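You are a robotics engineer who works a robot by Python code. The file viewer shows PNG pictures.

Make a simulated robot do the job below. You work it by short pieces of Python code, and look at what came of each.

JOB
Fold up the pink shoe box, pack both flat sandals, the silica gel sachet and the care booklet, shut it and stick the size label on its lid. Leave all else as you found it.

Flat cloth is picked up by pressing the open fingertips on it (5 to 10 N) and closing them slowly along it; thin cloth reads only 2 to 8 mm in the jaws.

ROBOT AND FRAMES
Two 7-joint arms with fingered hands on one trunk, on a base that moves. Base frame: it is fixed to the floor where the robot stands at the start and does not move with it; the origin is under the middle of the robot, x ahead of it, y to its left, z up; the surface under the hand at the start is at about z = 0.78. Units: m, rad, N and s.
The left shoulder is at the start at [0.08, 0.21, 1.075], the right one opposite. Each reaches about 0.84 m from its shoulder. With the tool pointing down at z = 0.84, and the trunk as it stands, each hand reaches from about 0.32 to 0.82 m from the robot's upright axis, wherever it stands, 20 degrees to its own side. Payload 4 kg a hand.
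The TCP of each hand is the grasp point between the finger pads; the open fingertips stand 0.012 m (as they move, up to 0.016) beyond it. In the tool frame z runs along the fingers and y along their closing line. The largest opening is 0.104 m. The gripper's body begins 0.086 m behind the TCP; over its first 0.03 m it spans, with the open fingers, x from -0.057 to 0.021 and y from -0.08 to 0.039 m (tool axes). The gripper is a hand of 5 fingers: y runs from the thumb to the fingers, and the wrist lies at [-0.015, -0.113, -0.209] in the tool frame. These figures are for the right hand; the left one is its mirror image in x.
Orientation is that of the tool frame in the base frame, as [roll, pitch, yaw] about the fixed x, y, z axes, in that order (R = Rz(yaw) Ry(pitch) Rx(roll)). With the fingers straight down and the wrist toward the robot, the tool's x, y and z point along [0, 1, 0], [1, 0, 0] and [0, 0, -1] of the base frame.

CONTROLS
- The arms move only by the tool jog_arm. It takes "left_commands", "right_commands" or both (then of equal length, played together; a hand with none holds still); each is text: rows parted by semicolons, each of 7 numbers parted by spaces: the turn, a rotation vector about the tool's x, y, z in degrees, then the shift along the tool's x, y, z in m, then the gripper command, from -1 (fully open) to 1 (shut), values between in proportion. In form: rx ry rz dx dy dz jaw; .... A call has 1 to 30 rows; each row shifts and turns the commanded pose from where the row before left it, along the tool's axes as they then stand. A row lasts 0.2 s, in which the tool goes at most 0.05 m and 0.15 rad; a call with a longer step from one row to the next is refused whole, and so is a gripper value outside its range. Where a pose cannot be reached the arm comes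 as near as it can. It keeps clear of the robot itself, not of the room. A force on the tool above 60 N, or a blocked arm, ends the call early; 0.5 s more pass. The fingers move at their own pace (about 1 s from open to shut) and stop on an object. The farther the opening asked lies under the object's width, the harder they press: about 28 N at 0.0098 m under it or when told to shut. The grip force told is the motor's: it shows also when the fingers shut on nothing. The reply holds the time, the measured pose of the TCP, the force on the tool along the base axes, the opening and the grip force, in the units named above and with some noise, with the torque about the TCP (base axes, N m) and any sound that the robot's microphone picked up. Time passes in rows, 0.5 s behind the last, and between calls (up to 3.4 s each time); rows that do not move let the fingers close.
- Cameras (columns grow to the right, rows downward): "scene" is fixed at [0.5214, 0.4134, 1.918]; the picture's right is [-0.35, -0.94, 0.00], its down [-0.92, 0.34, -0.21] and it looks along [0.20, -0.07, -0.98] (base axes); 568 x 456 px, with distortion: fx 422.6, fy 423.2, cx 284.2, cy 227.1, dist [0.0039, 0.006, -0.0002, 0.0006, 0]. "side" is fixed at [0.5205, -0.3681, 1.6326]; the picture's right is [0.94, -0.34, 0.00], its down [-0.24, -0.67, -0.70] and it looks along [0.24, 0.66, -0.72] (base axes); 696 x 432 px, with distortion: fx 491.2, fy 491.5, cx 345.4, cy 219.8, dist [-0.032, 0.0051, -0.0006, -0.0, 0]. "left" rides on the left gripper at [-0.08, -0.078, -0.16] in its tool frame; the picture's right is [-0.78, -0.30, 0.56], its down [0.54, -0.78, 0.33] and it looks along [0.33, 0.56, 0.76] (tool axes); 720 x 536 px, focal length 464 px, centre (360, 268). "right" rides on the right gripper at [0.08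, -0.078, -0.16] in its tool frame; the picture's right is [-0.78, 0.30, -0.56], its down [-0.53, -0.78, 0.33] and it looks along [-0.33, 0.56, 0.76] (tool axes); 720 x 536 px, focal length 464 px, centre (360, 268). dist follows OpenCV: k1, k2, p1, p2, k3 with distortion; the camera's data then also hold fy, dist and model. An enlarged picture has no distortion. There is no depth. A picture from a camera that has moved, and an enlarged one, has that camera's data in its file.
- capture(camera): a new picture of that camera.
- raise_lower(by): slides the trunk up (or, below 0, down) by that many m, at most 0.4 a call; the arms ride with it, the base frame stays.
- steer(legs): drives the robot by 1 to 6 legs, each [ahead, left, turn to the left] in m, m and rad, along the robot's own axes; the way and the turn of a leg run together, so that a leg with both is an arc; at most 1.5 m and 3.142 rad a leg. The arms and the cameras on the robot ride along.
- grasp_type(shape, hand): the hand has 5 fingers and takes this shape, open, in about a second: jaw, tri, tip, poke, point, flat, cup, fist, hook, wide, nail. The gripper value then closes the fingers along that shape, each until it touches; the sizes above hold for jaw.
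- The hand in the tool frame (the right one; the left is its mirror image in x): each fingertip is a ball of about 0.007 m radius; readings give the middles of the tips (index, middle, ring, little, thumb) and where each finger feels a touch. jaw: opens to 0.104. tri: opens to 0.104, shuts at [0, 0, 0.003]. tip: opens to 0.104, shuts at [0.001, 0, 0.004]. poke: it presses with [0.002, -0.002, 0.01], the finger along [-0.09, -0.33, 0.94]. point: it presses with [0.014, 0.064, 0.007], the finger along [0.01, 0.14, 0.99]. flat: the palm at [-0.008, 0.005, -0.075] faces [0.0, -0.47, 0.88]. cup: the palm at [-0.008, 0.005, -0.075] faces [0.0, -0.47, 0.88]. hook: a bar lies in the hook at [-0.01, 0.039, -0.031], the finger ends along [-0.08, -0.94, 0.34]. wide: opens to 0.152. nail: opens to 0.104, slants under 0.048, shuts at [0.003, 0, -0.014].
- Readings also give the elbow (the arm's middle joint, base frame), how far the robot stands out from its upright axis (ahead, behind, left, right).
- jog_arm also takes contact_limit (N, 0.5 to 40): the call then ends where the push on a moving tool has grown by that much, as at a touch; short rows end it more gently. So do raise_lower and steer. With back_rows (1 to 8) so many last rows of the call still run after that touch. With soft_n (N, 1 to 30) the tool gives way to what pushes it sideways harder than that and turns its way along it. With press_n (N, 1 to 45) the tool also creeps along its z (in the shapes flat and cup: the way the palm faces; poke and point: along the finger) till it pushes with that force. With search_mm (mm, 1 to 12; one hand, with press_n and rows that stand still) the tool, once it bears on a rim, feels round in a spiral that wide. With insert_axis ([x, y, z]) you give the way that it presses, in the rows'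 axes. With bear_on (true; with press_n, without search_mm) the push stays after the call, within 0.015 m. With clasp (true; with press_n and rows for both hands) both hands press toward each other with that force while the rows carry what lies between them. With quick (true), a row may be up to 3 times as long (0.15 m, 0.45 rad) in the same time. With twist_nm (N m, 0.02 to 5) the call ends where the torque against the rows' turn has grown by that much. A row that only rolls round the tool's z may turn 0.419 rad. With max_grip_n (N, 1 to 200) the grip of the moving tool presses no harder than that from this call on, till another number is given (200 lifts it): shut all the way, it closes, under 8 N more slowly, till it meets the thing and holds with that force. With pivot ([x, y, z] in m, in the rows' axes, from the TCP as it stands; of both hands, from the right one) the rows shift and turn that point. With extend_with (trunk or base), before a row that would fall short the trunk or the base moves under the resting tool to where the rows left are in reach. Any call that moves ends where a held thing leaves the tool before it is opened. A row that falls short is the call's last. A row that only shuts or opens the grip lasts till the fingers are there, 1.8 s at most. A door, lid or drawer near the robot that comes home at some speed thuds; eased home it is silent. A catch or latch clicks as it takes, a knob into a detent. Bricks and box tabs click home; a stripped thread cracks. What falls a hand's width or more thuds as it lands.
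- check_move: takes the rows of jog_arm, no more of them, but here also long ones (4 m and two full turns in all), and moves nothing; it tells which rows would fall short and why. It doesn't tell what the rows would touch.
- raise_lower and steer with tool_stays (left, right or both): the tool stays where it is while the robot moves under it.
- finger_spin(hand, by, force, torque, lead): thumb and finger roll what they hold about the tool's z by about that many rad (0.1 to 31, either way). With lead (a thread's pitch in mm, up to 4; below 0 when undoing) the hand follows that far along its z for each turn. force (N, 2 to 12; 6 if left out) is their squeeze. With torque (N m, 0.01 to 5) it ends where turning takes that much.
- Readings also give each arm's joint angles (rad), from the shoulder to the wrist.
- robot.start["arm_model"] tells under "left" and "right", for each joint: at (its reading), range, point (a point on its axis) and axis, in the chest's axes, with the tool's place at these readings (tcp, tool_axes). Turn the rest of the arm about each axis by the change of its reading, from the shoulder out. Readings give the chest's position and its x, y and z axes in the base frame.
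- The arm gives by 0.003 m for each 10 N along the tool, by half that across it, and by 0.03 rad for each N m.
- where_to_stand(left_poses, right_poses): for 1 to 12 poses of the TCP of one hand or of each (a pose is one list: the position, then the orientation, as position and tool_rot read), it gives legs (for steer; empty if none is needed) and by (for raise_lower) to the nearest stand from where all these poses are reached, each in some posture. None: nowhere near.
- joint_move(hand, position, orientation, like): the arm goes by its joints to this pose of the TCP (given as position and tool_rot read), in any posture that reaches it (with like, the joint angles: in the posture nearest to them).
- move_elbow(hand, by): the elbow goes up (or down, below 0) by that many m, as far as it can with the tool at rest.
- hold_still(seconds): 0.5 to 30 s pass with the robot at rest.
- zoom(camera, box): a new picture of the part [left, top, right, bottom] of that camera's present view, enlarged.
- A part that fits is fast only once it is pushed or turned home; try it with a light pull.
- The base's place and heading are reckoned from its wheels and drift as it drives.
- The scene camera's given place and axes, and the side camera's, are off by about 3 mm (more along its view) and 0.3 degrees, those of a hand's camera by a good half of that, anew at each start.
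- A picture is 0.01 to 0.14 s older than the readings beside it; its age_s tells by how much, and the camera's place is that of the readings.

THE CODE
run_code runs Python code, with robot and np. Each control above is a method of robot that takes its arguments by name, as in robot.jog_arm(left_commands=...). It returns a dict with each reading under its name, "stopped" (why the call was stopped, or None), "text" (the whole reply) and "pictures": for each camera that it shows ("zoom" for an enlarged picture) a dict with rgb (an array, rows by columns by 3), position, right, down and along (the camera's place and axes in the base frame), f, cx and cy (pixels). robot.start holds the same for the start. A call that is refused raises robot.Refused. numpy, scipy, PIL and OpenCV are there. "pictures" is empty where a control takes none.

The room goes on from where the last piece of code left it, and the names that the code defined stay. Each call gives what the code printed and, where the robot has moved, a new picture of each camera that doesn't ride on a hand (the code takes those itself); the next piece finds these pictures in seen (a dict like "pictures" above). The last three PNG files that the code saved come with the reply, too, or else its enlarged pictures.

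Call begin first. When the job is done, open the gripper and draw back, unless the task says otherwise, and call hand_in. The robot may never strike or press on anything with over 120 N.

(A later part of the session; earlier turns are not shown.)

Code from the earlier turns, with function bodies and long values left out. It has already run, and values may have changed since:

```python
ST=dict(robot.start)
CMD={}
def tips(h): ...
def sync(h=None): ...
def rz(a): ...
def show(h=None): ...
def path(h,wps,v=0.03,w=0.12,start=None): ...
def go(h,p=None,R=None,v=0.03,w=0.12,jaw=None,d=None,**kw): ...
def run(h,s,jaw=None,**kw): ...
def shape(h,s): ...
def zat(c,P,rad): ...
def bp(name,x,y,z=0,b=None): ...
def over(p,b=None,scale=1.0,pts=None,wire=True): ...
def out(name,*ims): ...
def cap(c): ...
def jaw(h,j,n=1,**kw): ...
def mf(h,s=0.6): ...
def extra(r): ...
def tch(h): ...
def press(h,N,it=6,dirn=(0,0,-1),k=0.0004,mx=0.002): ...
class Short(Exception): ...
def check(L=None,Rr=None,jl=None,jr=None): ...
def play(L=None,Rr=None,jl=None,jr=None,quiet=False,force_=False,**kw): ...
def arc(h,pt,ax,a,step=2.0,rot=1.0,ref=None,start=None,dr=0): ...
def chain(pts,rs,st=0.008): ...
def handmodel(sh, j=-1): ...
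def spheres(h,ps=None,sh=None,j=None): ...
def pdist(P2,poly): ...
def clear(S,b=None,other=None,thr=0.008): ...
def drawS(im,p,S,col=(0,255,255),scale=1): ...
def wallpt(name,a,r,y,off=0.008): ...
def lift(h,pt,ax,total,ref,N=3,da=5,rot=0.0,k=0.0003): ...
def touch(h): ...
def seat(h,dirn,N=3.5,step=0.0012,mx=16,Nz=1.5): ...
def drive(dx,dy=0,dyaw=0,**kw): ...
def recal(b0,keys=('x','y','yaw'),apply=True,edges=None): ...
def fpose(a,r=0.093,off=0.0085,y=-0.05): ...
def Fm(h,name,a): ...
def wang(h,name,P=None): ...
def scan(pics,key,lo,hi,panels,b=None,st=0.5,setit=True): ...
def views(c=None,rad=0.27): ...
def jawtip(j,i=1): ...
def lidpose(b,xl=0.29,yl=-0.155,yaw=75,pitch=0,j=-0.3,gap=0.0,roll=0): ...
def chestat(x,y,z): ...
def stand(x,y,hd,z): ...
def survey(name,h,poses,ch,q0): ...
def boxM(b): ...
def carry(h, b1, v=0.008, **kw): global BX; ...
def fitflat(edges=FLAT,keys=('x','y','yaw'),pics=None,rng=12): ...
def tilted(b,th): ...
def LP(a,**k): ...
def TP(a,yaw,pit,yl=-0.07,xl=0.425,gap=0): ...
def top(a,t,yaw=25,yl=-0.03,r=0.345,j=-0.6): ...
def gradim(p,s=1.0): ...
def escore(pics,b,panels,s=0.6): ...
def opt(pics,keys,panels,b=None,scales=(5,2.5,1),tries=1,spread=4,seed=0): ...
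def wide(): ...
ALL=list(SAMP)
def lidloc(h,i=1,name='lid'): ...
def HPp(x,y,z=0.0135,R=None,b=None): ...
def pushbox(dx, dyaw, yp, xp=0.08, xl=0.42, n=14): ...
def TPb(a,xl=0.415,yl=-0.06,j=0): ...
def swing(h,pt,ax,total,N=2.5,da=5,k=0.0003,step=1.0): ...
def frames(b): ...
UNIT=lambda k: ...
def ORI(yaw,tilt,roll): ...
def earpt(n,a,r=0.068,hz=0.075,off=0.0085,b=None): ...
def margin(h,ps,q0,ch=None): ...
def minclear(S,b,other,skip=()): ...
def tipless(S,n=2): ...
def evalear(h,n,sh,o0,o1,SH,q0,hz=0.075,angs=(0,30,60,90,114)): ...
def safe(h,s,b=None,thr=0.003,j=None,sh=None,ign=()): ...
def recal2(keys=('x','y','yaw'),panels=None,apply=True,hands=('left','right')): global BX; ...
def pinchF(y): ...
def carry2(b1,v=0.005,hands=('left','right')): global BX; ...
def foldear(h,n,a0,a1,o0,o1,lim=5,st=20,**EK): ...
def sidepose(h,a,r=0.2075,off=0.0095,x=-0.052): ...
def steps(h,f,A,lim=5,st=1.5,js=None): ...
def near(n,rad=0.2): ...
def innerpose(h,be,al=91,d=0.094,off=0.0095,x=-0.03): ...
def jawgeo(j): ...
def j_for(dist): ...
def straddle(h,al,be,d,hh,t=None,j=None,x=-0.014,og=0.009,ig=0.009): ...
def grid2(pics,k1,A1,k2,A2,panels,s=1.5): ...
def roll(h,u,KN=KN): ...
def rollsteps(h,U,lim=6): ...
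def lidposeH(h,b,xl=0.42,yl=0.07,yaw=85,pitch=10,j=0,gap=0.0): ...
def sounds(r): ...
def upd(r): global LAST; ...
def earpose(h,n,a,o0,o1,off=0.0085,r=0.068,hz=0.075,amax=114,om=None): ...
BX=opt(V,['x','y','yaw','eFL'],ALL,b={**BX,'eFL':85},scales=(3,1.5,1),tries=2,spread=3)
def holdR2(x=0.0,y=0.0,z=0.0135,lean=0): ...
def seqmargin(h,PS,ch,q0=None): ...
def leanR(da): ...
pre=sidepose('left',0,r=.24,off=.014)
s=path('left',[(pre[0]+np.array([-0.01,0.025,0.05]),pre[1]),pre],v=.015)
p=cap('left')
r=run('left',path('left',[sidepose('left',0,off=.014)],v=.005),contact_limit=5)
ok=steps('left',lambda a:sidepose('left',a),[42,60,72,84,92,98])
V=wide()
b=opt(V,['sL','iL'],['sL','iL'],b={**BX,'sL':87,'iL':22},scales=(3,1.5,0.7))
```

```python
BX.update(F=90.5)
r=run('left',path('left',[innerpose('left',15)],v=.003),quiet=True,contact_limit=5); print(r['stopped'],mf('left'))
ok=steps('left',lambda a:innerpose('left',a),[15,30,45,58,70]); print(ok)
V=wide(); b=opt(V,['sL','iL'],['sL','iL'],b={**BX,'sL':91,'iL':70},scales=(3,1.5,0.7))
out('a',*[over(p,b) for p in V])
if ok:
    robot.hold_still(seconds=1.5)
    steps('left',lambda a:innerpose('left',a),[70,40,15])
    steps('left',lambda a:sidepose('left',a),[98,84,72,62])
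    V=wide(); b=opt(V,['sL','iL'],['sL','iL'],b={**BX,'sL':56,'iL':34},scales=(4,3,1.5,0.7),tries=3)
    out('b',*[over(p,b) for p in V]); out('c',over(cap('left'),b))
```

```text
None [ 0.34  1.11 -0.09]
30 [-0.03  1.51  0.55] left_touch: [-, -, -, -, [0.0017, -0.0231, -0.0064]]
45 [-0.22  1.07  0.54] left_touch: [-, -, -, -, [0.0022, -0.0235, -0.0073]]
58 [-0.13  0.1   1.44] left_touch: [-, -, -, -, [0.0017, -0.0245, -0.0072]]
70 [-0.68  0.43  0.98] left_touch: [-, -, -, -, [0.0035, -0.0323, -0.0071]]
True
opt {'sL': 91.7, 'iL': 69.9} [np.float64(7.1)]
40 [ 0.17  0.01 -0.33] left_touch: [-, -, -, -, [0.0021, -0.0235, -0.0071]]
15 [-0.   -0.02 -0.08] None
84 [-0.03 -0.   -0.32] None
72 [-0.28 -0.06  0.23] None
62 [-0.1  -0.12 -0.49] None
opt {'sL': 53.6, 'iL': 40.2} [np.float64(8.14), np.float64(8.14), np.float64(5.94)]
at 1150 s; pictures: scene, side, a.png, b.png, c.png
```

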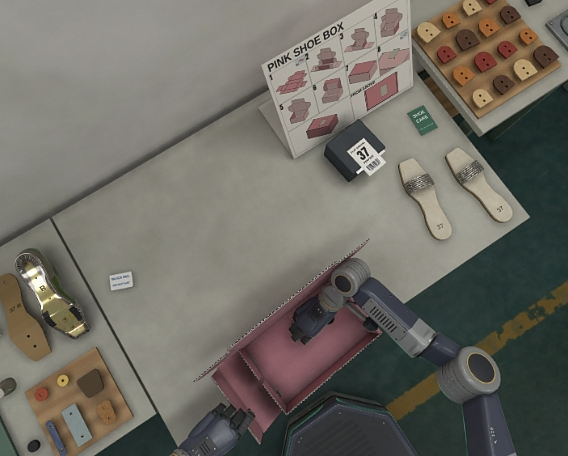

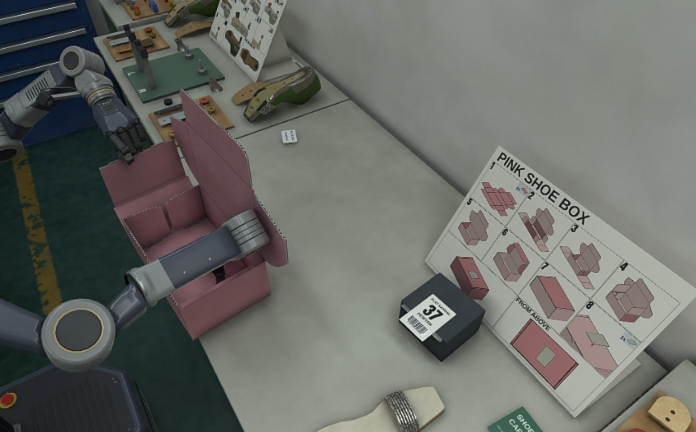

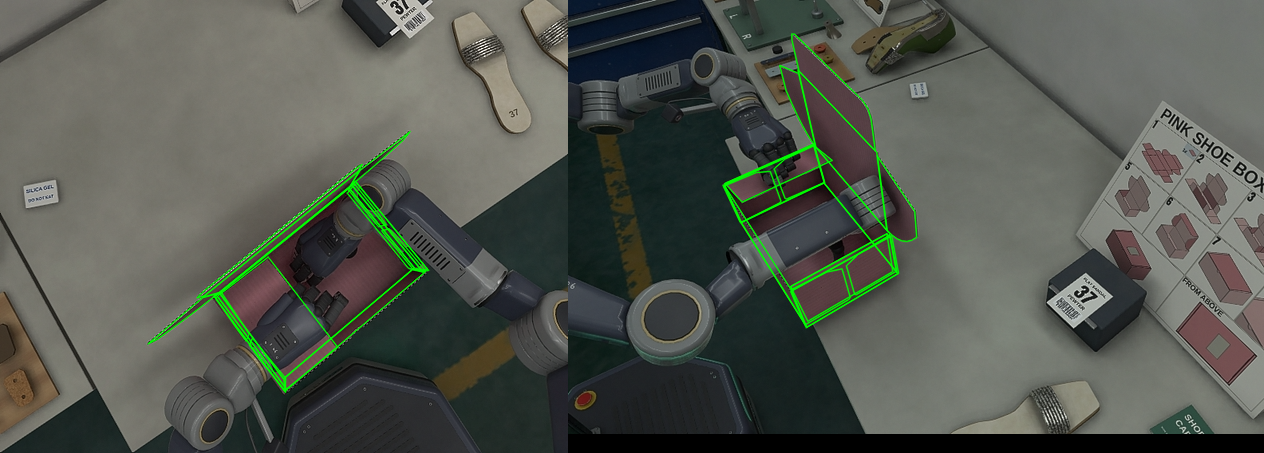

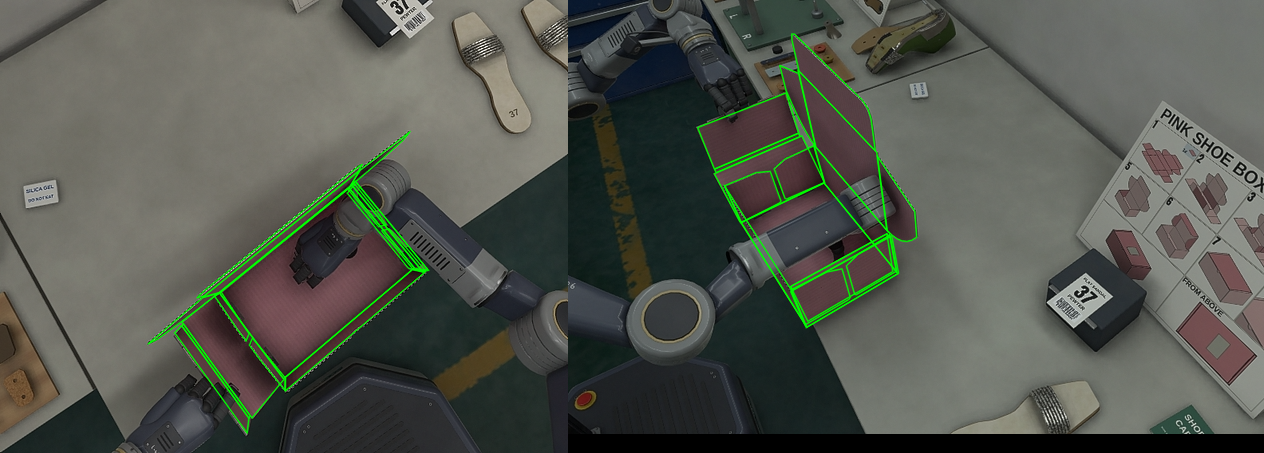

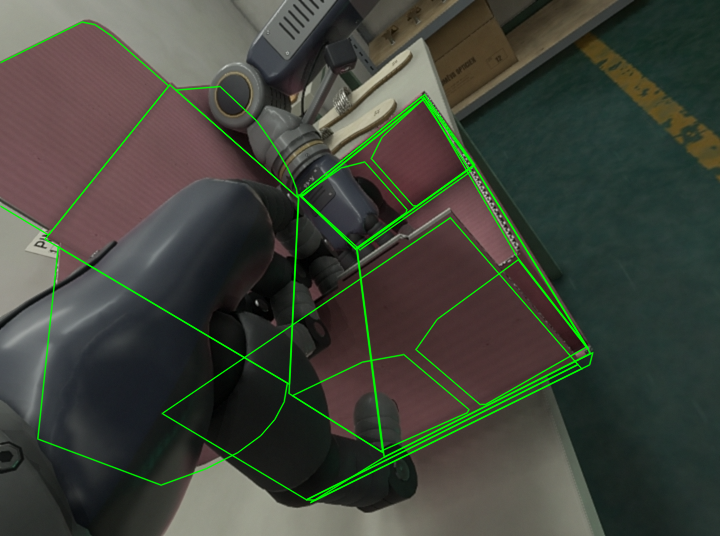

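```python
BX.update(sL=b['sL'],iL=b['iL'])
go('left',d=[0,0.0,0.025],v=.008); go('left',d=[-0.004,0.05,0.01],v=.012)
V=wide(); b=opt(V,['sL','iL'],['sL','iL'],scales=(3,1.5,0.7)); BX.update(sL=b['sL'],iL=b['iL'])
shape('left','jaw'); P0,j0,_,_=roll('left',0); jaw('left',j0,2)
outv=rz(BX['yaw'])@np.array([0,1,0])
s=path('left',[(P0[0]+outv*0.06+np.array([0,0,0.02]),P0[1]),(P0[0]+outv*0.025,P0[1])],v=.012)
print(P0[0],CMD['left'][0],safe('left',s),clear(spheres('left',P0,'jaw',j0),BX))
assert safe('left',s)
run('left',s)
out('c',over(cap('left'),BX,pts=tips('left')))
```

```text
left p [-0.2115  0.2003  0.2001] err [ 1.1  0.9 -0.5] 0.1deg F [-0.5 -0.6 -0.7] gap 0.0428 gf 0.0 q [ 0.69  0.92 -0.81  1.55  1.62 -1.56 -0.87]
left p [-0.2155  0.249   0.2097] err [ 1.1 -0.5 -0.9] 0.2deg F [ 0.1 -0.5  0.8] gap 0.0428 gf 0.1 q [ 0.79  0.95 -0.78  1.52  1.69 -1.65 -0.92]
opt {'sL': 56.0, 'iL': 39.8} [np.float64(8.84)]
[-0.2019  0.2442  0.1493] [-0.2166  0.2494  0.2106] True {}
left p [-0.2032  0.2704  0.1487] err [ 1.2  1.4 -0.6] 0.1deg F [-0.1 -0.3 -0.2] gap 0.0721 gf 0.0 q [ 0.77  0.62 -0.58  1.06  2.06 -1.73 -1.52]
at 1158 s; pictures: scene, side, c.png
```

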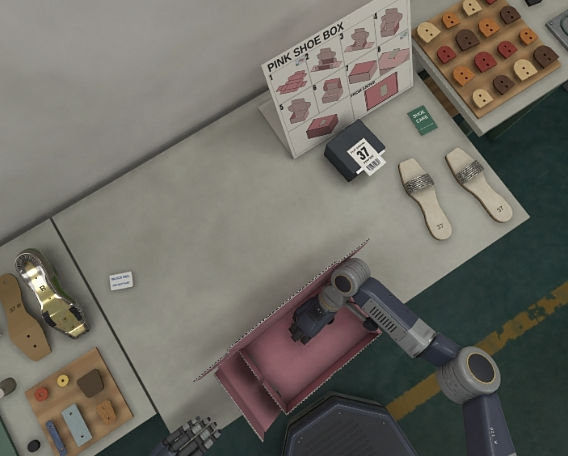

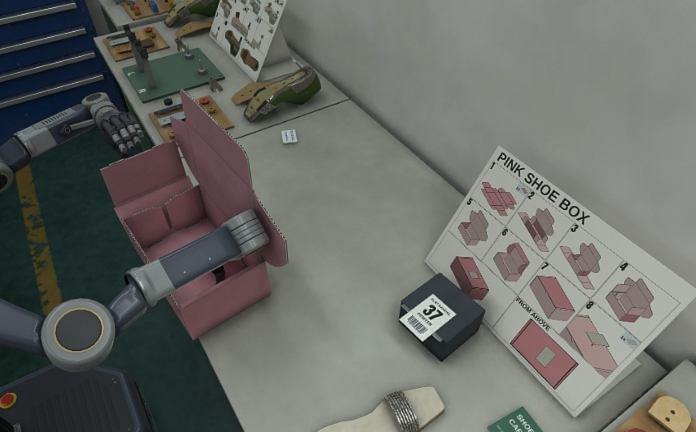

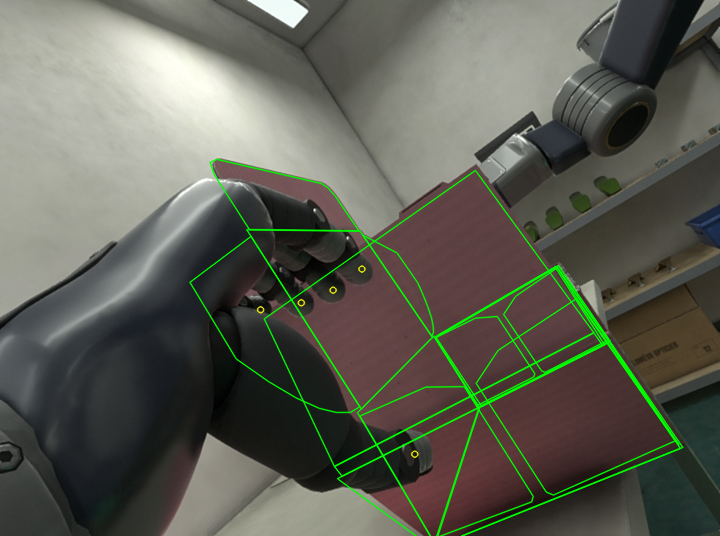

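```python
r=run('left',path('left',[P0],v=.005),quiet=True,contact_limit=6); print(r['stopped'])
ok=rollsteps('left',[0,1,2,3,4,5,6]); print(ok,mf('right'))
V=near('L'); b={**BX,'sL':90,'iL':110}
out('a',*[over(p,b) for p in V]); out('c',over(cap('left'),b,wire=False),over(cap('right'),b,wire=False))
```

```text
None
10 [0.22 0.52 0.35] None
20 [ 0.08  0.32 -0.12] None
30 [0.56 0.22 0.62] left_touch: [-, [0.0063, 0.0572, 0.0115], -, -, -]
40 [ 0.16 -0.21  1.08] left_touch: [-, [0.0077, 0.0562, 0.0126], -, -, -]
50 [-0.34 -0.69  1.33] left_touch: [-, [0.0099, 0.0497, 0.0121], -, -, -]
60 [ 0.63 -0.24  1.27] left_touch: [[-0.0054, 0.0422, 0.0082], [0.0116, 0.0438, 0.0117], -, -, -]
True [ 1.8   1.14 15.02]
at 1178 s; pictures: scene, side, a.png, c.png
```

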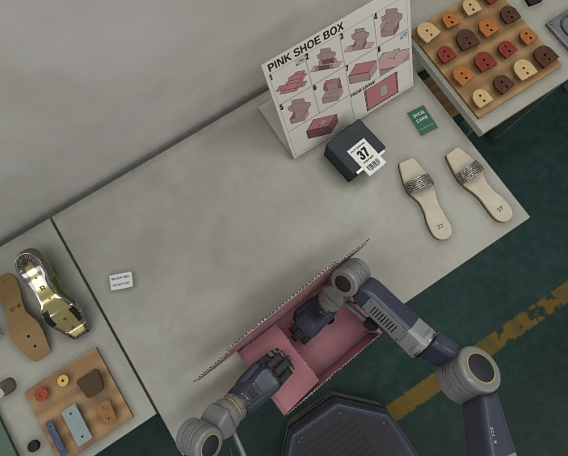

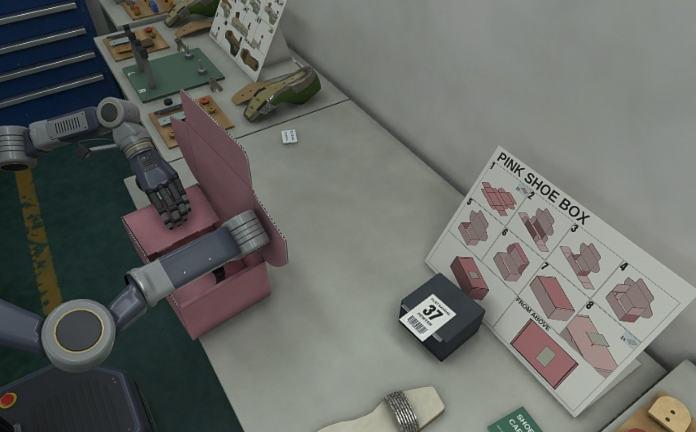

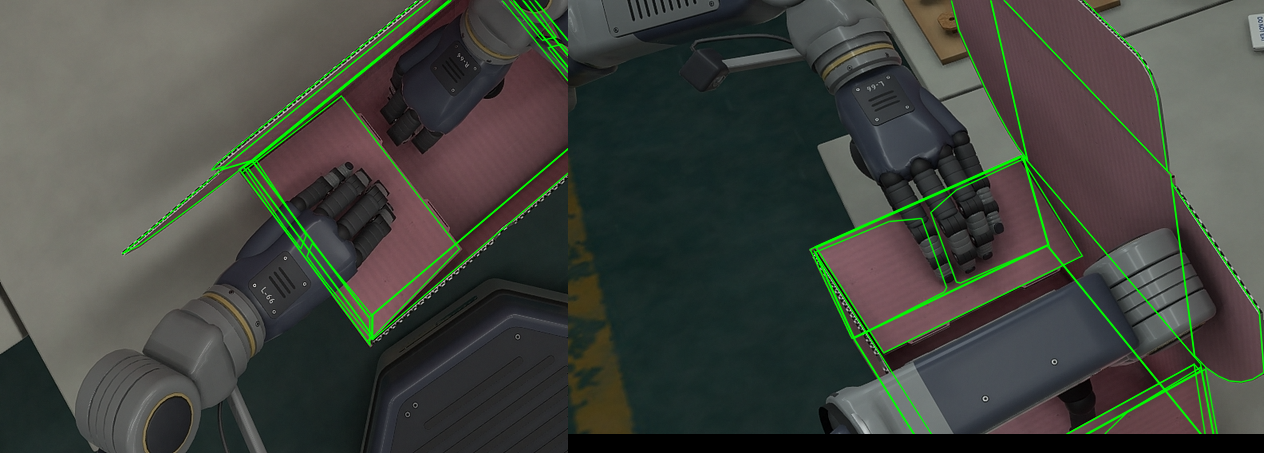

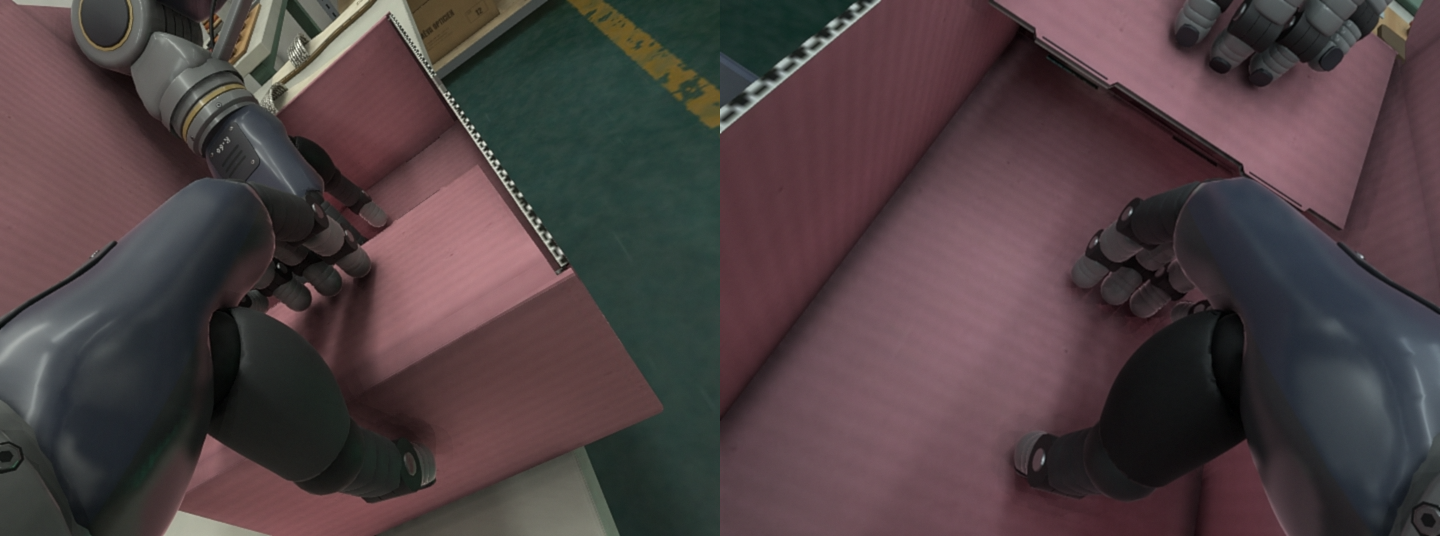

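```python
leanR(-5); print(mf('right')); BX.update(lid=1.3,B=90.3)
ok=rollsteps('left',[6,7,8,8.5,9,9.5,10]); print(ok,mf('right')); show('left')
V=near('L'); b={**BX,'sL':90,'iL':175}
out('a',*[over(p,b) for p in V]); out('c',over(cap('left'),b,wire=False),over(cap('right'),b,wire=False))
```

```text
[-0.35  1.35 15.16]
70 [-0.08 -0.19  1.1 ] left_touch: [[-0.0061, 0.0328, 0.008], [0.0106, 0.0335, 0.0085], -, -, -]
80 [-0.62 -1.23  1.77] left_touch: [[-0.0058, 0.025, 0.0071], [0.0118, 0.0253, 0.0067], -, -, -]
85 [0.02 0.51 1.54] left_touch: [[-0.0057, 0.0193, 0.0064], -, [0.0278, 0.0173, 0.0027], -, [-0.0002, -0.0183, 0.0023]]
90 [0.15 0.62 1.31] left_touch: [[-0.0063, 0.0157, 0.0071], [0.0109, 0.0158, 0.0058], -, -, [-0.0001, -0.0134, 0.0028]]
95 [ 0.63 -1.91  2.1 ] left_touch: [[-0.006, 0.0153, 0.0051], [0.0117, 0.0154, 0.0043], -, -, [0.0002, -0.0104, 0.0017]]
STOPPED stopped in row 4 (left hand): the force on the tool changed by as much as was asked; the commanded pose now lies on the row's line, as far along as the tool got
100 [ 0.1  -1.79  2.93] left_touch: [[-0.0066, 0.0147, 0.0043], [0.0107, 0.0156, 0.0055], -, -, [0.0, -0.0113, 0.0018]]
False [-0.39  0.6   2.38]
left p [-0.1882  0.1204  0.0525] err [ 0.1 -0.1 -0.1] 0.0deg F [-0.6 -2.   2.8] gap 0.0249 gf 8.4 q [ 0.43  0.89 -1.06  1.33  1.27 -1.32 -0.85]
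at 1194 s; pictures: scene, side, a.png, c.png
```

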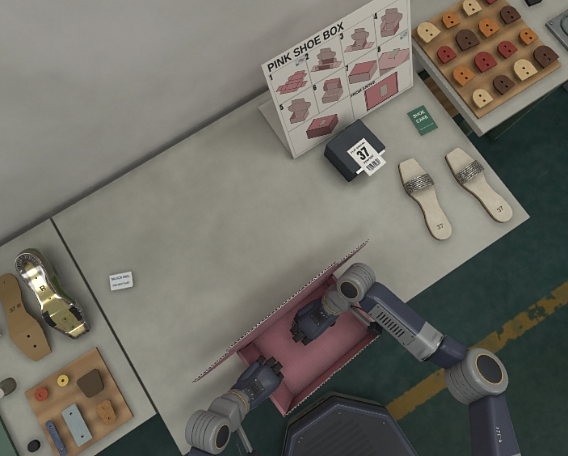

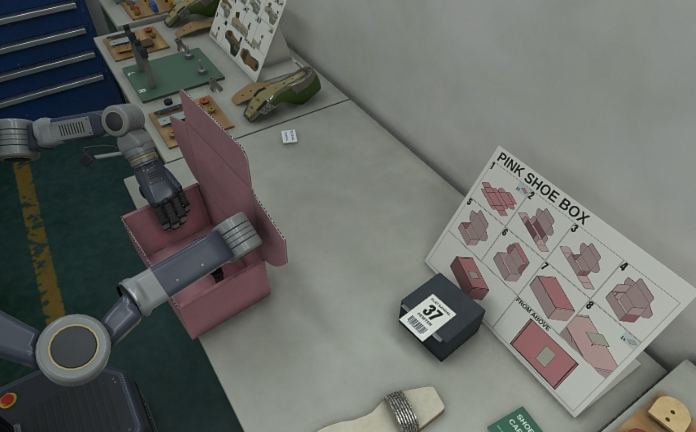

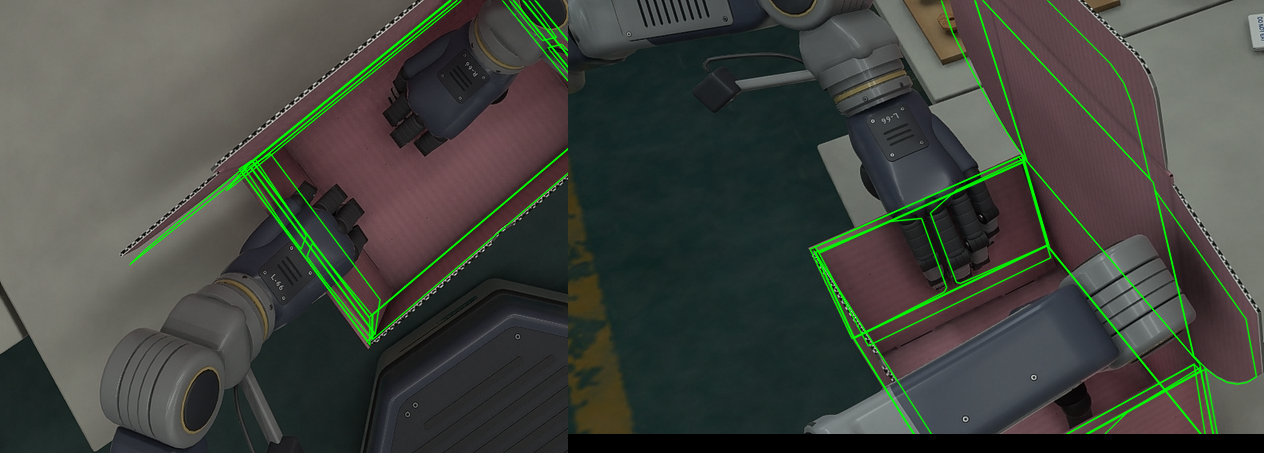

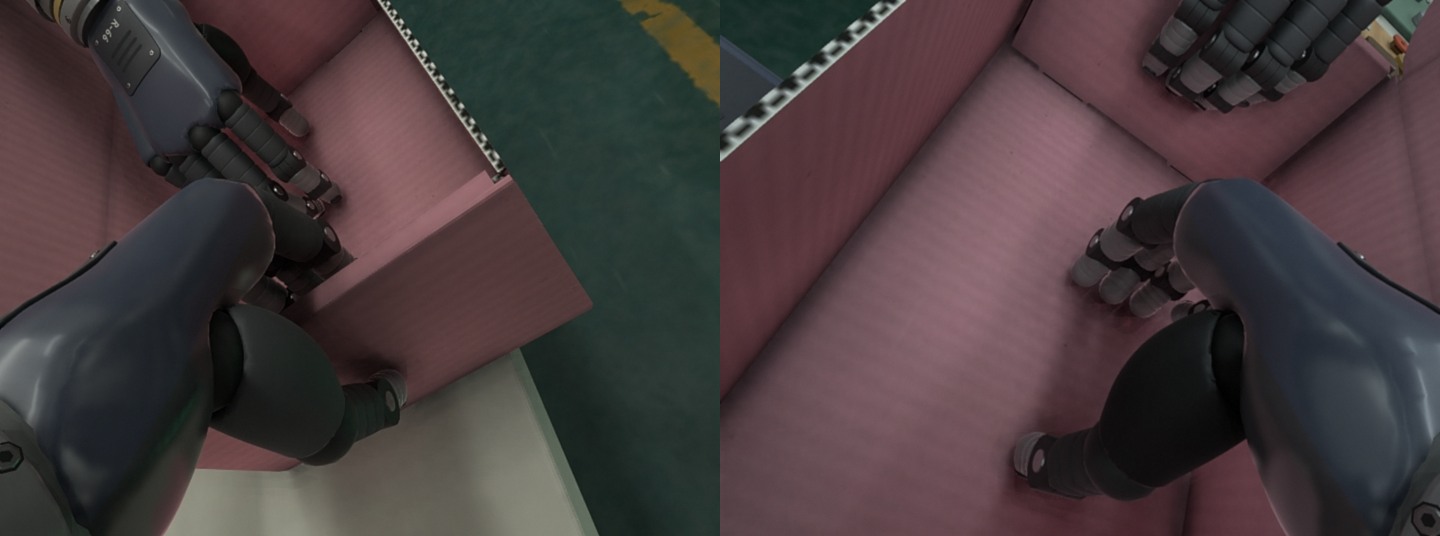

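```python
sync(); press('right',10)
print(roll('left',10)[0][0],CMD['left'][0])
jaw('left',1,5,max_grip_n=12); show('left'); print(mf('left'),tch('left'))
V=near('L'); b={**BX,'sL':90,'iL':180,'lid':-2}
out('a',*[over(p,b,wire=False) for p in V]); out('c',over(cap('left'),b,wire=False),over(cap('right'),b,wire=False))
```

```text
right press 9.3 [-0.164  -0.0129  0.0124] right_touch: [-, [-0.0148, 0.0409, 0.011], -, -, [-0.0059, -0.0447, 0.0104]]
[-0.19    0.1223  0.0501] [-0.1882  0.1204  0.0525]
left p [-0.1882  0.1203  0.0524] err [-0.  -0.1 -0.1] 0.1deg F [ 0.8 -2.2  2.8] gap 0.0238 gf 11.8 q [ 0.42  0.89 -1.06  1.33  1.27 -1.32 -0.85]
[ 1.11 -2.6   2.64] left_touch: [[-0.0068, 0.0152, 0.0044], [0.0113, 0.0151, 0.0054], -, [0.0437, 0.0115, -0.0114], [-0.0005, -0.0111, 0.0025]]
at 1198 s; pictures: scene, side, a.png, c.png
```

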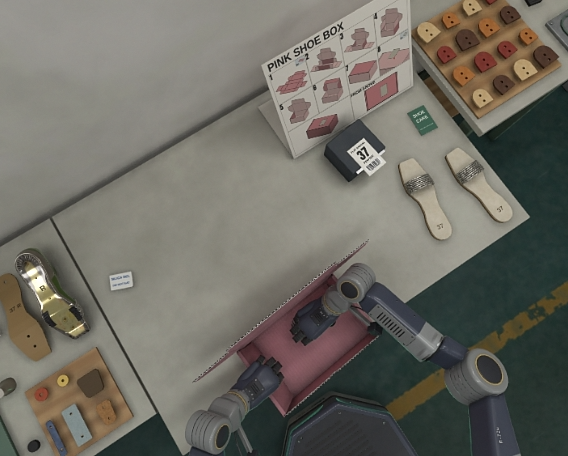

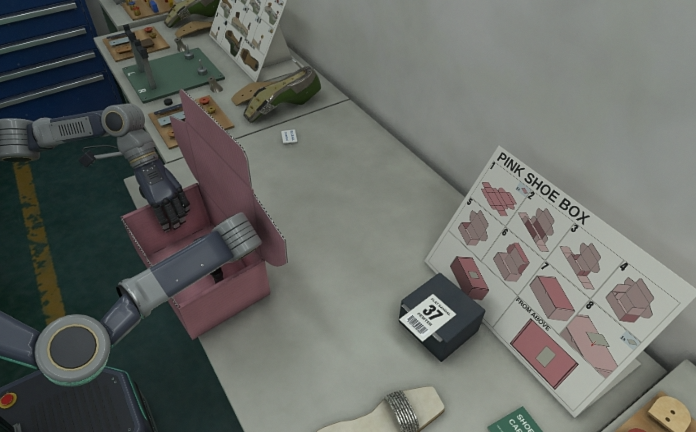

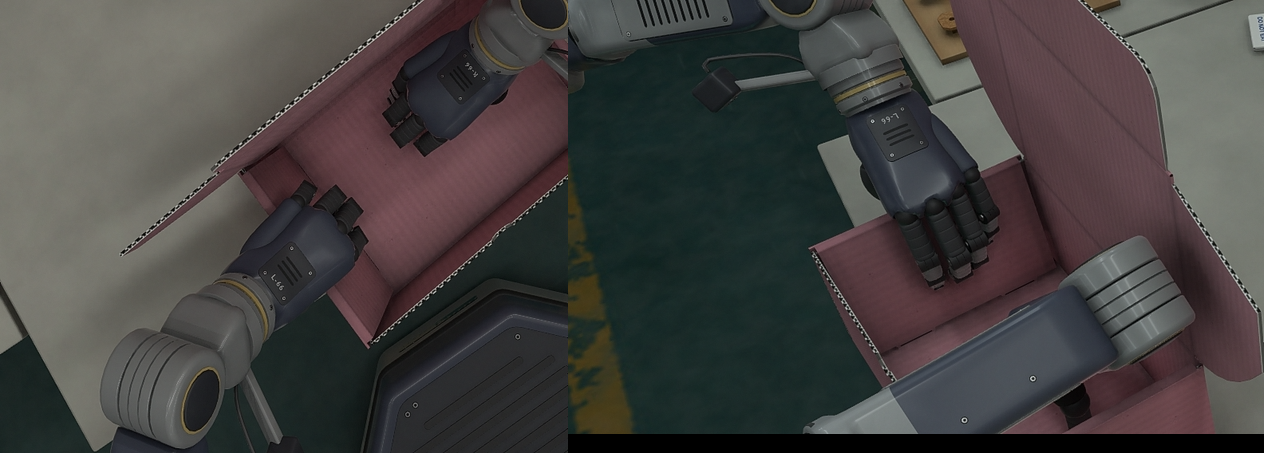

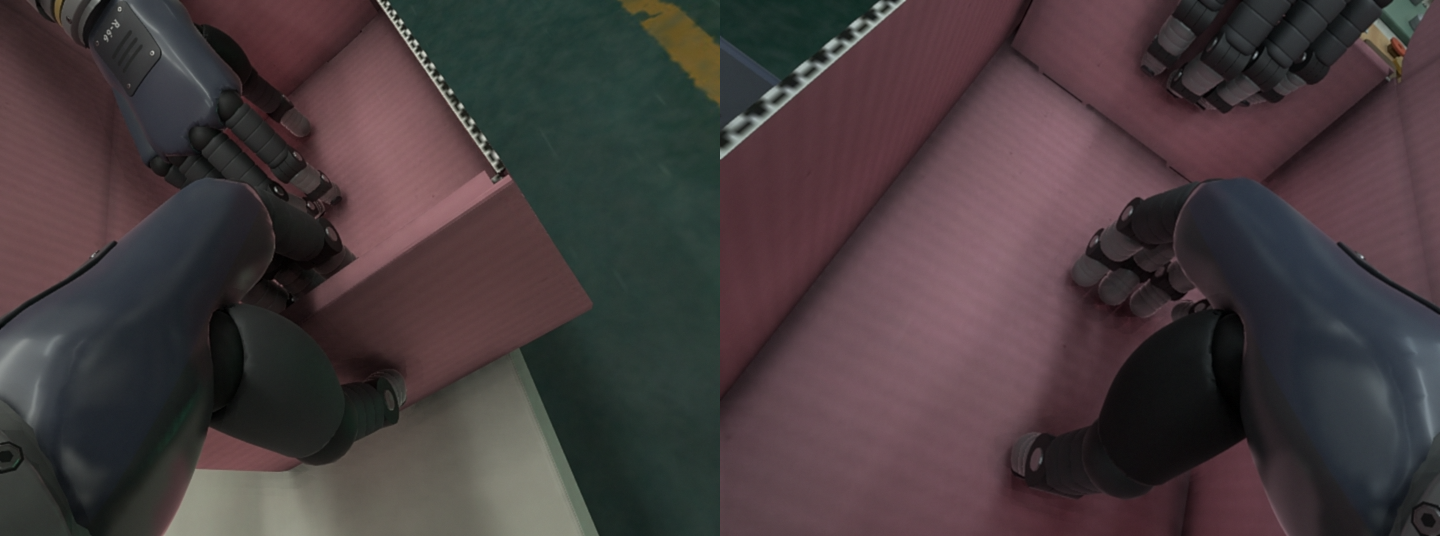

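```python
V=wide(); b=opt(V,['x','y','yaw','B','lid','F'],ALL,b={**BX,'sL':90,'iL':168,'lid':-2},scales=(2,1,0.6))
b=opt(near('L'),['sL','iL'],['sL','iL'],b=b,scales=(3,1.5,0.7))
A=[zat('scene',bp('floor',0.085,0.14,0.1),0.06),zat('side',bp('floor',0.085,0.14,0.1),0.06),zat('scene',bp('floor',-0.085,0.14,0.1),0.06)]
out('a',*[over(p,b,wire=False) for p in A])
B_=[zat('right',bp('floor',0.085,0.14,0.09),0.05),zat('right',bp('floor',-0.04,0.12,0.0),0.06)]
out('b',*[over(p,b,wire=False) for p in B_])
C_=[zat('left',bp('floor',-0.085,0.14,0.1),0.03)]
out('c',*[over(p,b,wire=False) for p in C_])
```

```text
opt {'x': -0.1607, 'y': -0.0188, 'yaw': 5.4, 'B': 90.8, 'lid': -2.1, 'F': 86.2} [np.float64(6.02)]
opt {'sL': 91.6, 'iL': 166.9} [np.float64(7.52)]
at 1198 s; pictures: a.png, b.png, c.png
```

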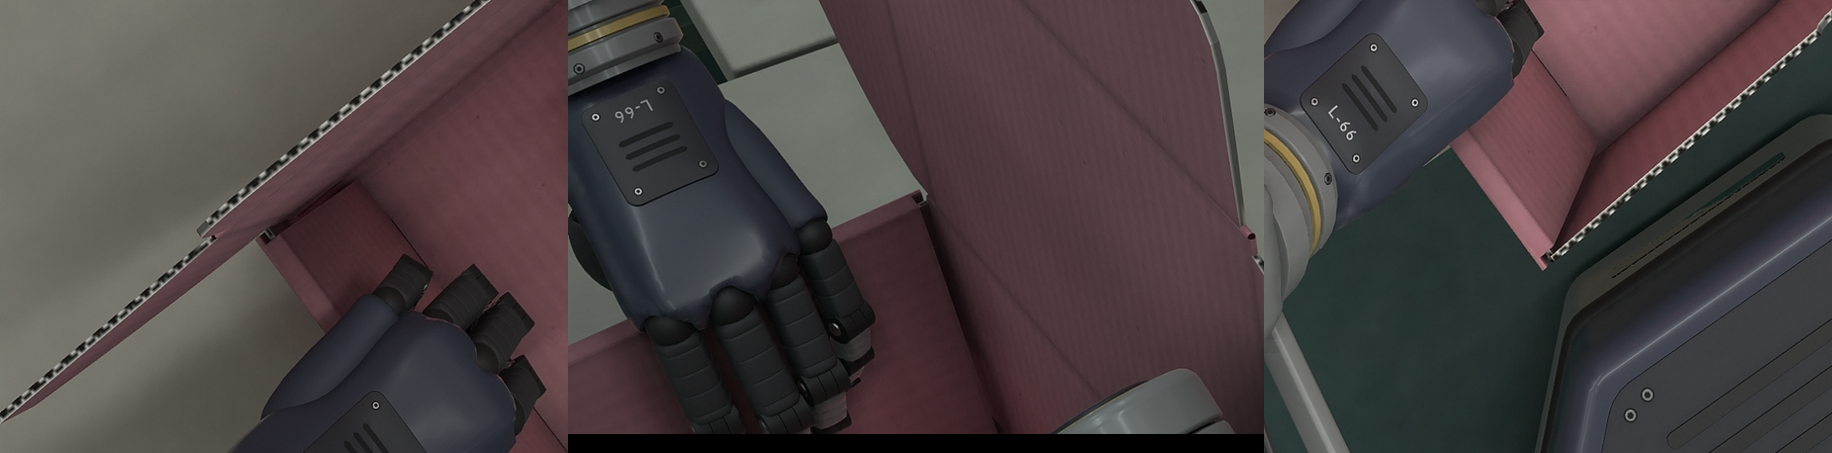

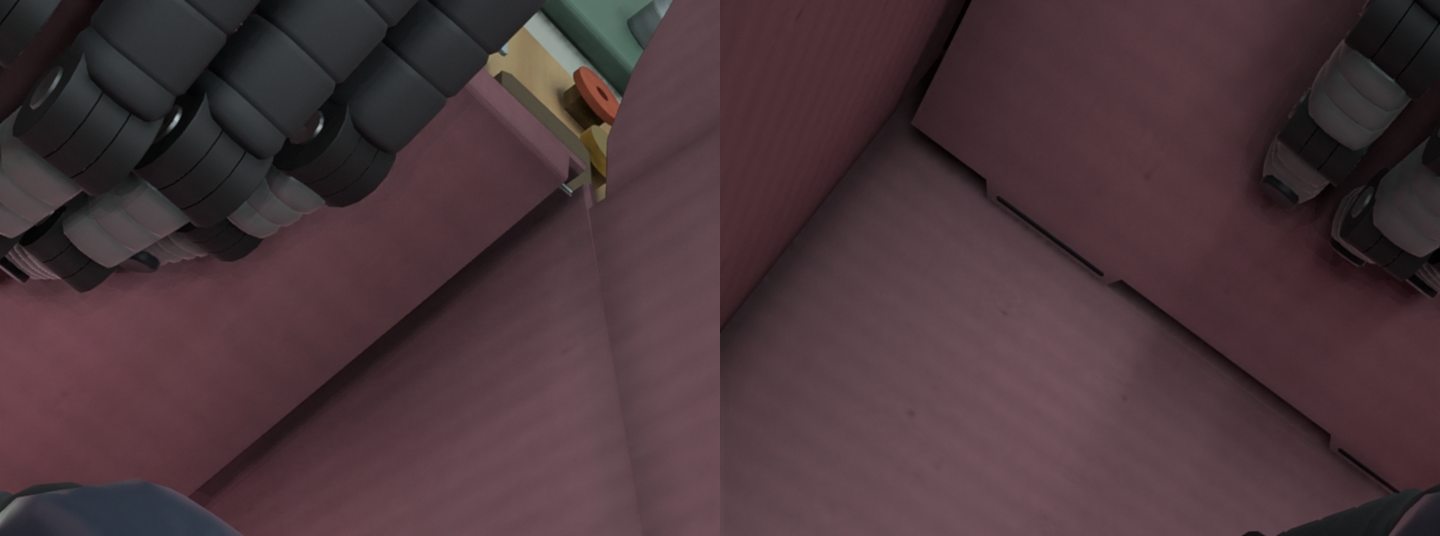

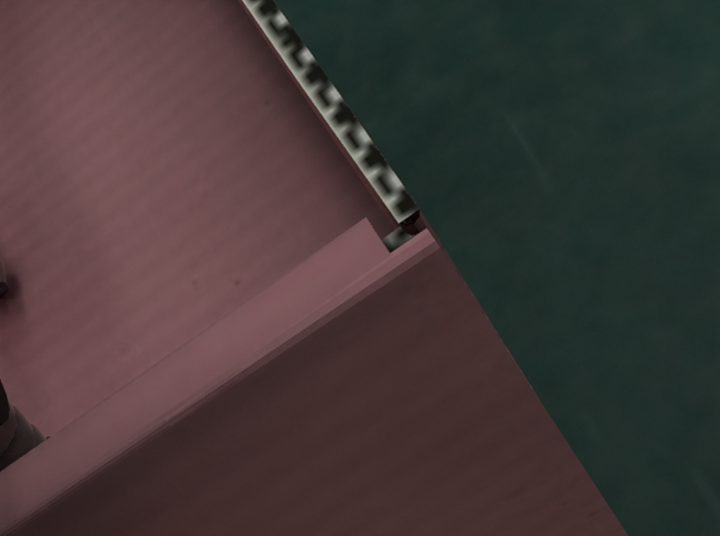

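```python
go('left',d=[0,0,0.001],v=.001)
for N in (16,20,25):
    jaw('left',1,4,max_grip_n=N); print(N,ST['left_finger_gap'],ST['left_grasp_force'],mf('left'),tch('left'))
    if ST['left_finger_gap']<0.016: break
B_=[zat('right',bp('floor',0.085,0.14,0.09),0.05),zat('right',bp('floor',-0.04,0.12,0.0),0.06)]
out('b',*[over(p,b,wire=False) for p in B_])
```

```text
left p [-0.1883  0.1202  0.0524] err [-0.  -0.2 -1.1] 0.1deg F [ 0.8 -2.   3.1] gap 0.0238 gf 12.1 q [ 0.42  0.89 -1.06  1.33  1.27 -1.32 -0.85]
16 0.0239 16.1 [ 0.14 -2.16  2.46] left_touch: [[-0.0065, 0.0147, 0.0039], [0.0114, 0.015, 0.005], [0.0274, 0.0141, 0.0008], -, [-0.0003, -0.0108, 0.0028]]
20 0.0227 19.7 [ 1.22 -2.    2.48] left_touch: [[-0.0072, 0.0143, 0.0039], [0.0111, 0.0155, 0.0054], [0.0268, 0.0138, 0.0017], [0.0426, 0.0111, -0.0107], [0.0, -0.0114, 0.0017]]
25 0.0202 25.0 [-0.48  0.13  2.93] left_touch: [[-0.0051, 0.0129, 0.0044], [0.0107, 0.0126, 0.0037], [0.0269, 0.012, -0.0002], [0.0436, 0.0106, -0.011], [0.0, -0.0098, 0.0016]]
at 1204 s; pictures: scene, side, b.png
```

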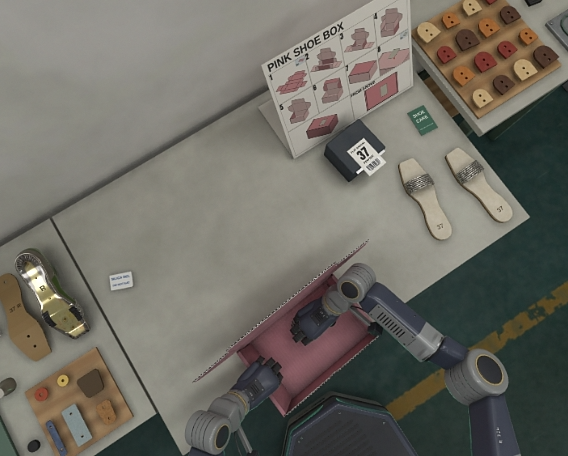

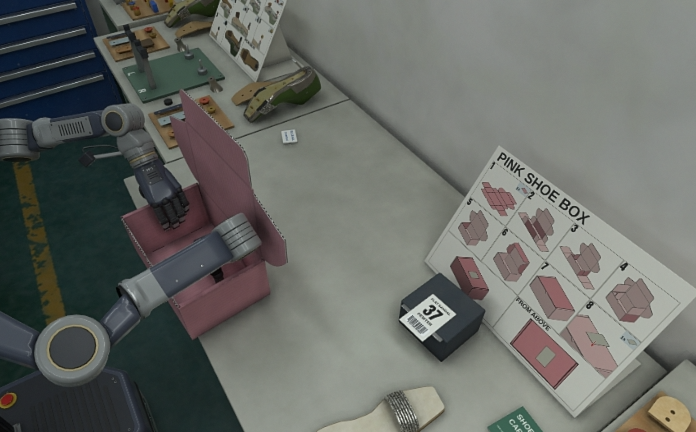

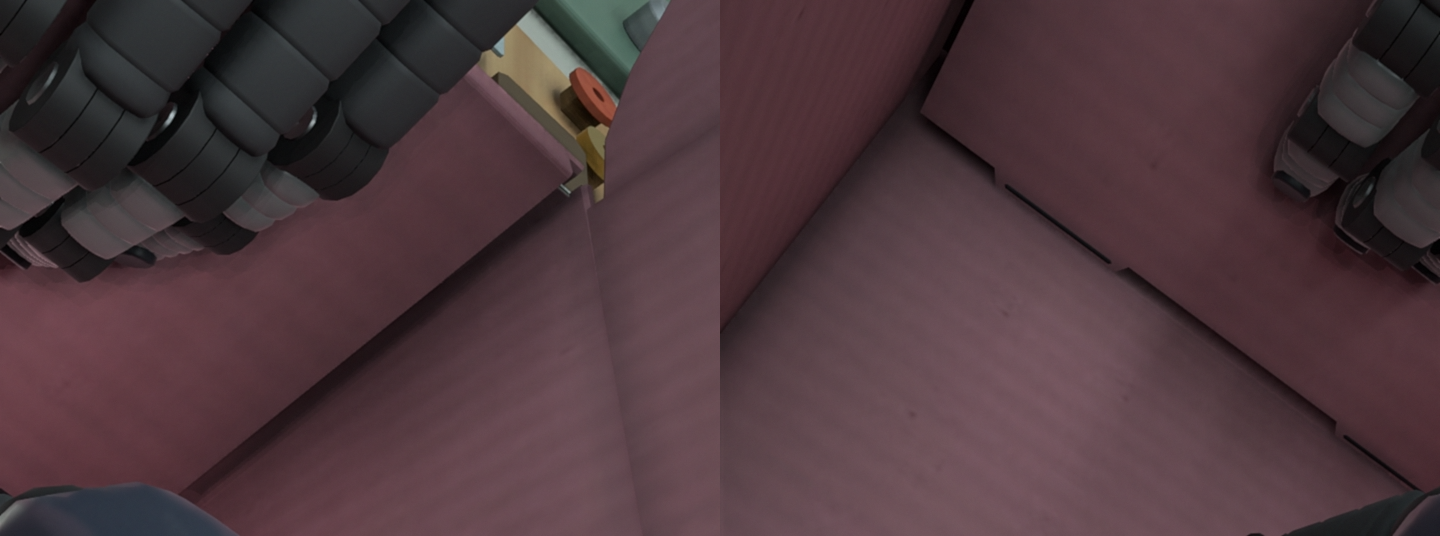

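```python
jaw('left',1,3,max_grip_n=4); print(ST['left_finger_gap'],ST['left_grasp_force'])
P=roll('left',10)[0]; p=P[0].copy(); p[2]=0.036
r=run('left',path('left',[(p,P[1])],v=.002),contact_limit=10); print(r['stopped'],mf('left'),tch('left'))
for N in (16,22,28):
    jaw('left',1,4,max_grip_n=N); print(N,ST['left_finger_gap'],ST['left_grasp_force'],mf('left'),tch('left'))
    if ST['left_finger_gap']<0.013: break
B_=[zat('right',bp('floor',0.085,0.14,0.09),0.05),zat('right',bp('floor',-0.04,0.12,0.0),0.06)]
out('b',*[over(p,b,wire=False) for p in B_])
```

```text
0.0198 5.2
left p [-0.1894  0.1191  0.0378] err [ 0.5 -3.2  1.8] 0.7deg F [ 0.8 -4.8  9. ] gap 0.0227 gf 4.0 q [ 0.43  0.86 -1.07  1.32  1.25 -1.3  -0.87]
None [ 1.12 -4.69  8.82] left_touch: [[-0.0052, 0.0145, 0.0048], [0.0109, 0.0139, 0.0059], [0.0269, 0.0128, 0.0005], [0.0418, 0.0114, -0.0103], [-0.0001, -0.0126, 0.0031]]
16 0.0223 16.0 [ 1.55 -3.13  8.07] left_touch: [[-0.0067, 0.0144, 0.0038], [0.0106, 0.0137, 0.005], [0.0275, 0.014, 0.001], [0.0412, 0.012, -0.011], [0.0001, -0.0108, 0.0017]]
22 0.0203 21.7 [-0.44 -0.04  7.84] left_touch: [[-0.006, 0.0122, 0.0042], [0.0099, 0.0123, 0.0038], [0.0266, 0.012, -0.0004], [0.043, 0.0099, -0.012], [0.0001, -0.0086, 0.002]]
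28 0.0165 27.9 [-1.53  4.73  7.34] left_touch: [[-0.0047, 0.0077, 0.0013], [0.0113, 0.0091, 0.0023], [0.0266, 0.008, -0.0018], [0.0419, 0.0089, -0.0118], [0.0001, -0.0067, 0.0018]]
at 1213 s; pictures: scene, side, b.png
```

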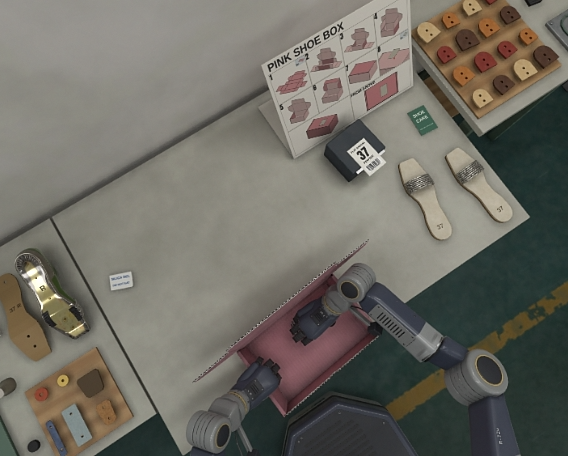

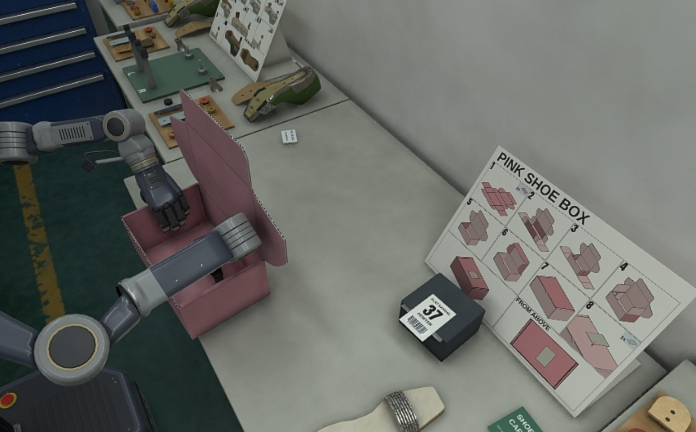

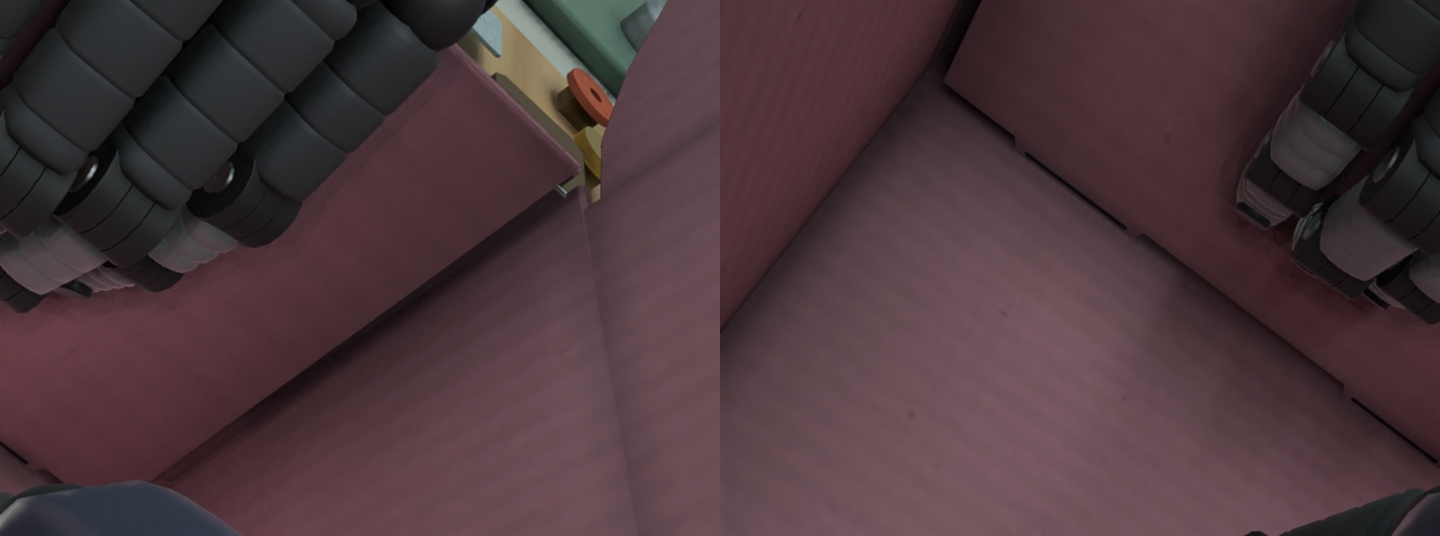

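```python
outv=rz(BX['yaw'])@np.array([0,1,0])
for i in range(4):
    r=go('left',d=outv*0.0012+np.array([0,0,0.0006]),v=.002,quiet=True); F=mf('left'); print(ST['left_finger_gap'],F,tch('left'))
    if F[1]<-3 or ST['left_finger_gap']<0.011: break
show('left')
B_=[zat('right',bp('floor',0.085,0.14,0.09),0.05),zat('right',bp('floor',-0.04,0.12,0.0),0.06)]
out('b',*[over(p,b,wire=False) for p in B_])
```

```text
0.0153 [-1.58  3.89  5.35] left_touch: [[-0.0051, 0.0077, 0.0024], [0.0108, 0.0078, 0.0025], [0.0272, 0.0082, -0.0009], [0.0417, 0.0082, -0.0124], [-0.0004, -0.005, 0.001]]
0.0099 [0.55 3.91 3.15] left_touch: [[-0.0063, 0.0066, 0.0033], [0.0114, 0.0062, 0.0033], [0.0274, 0.0057, -0.0018], [0.0421, 0.0072, -0.0134], [-0.0002, -0.0027, 0.0013]]
left p [-0.189   0.1265  0.0363] err [ 1.2  1.8 -0.9] 0.5deg F [1.3 2.7 3.8] gap 0.0099 gf 28.6 q [ 0.44  0.86 -1.07  1.32  1.25 -1.31 -0.87]
at 1215 s; pictures: scene, side, b.png
```

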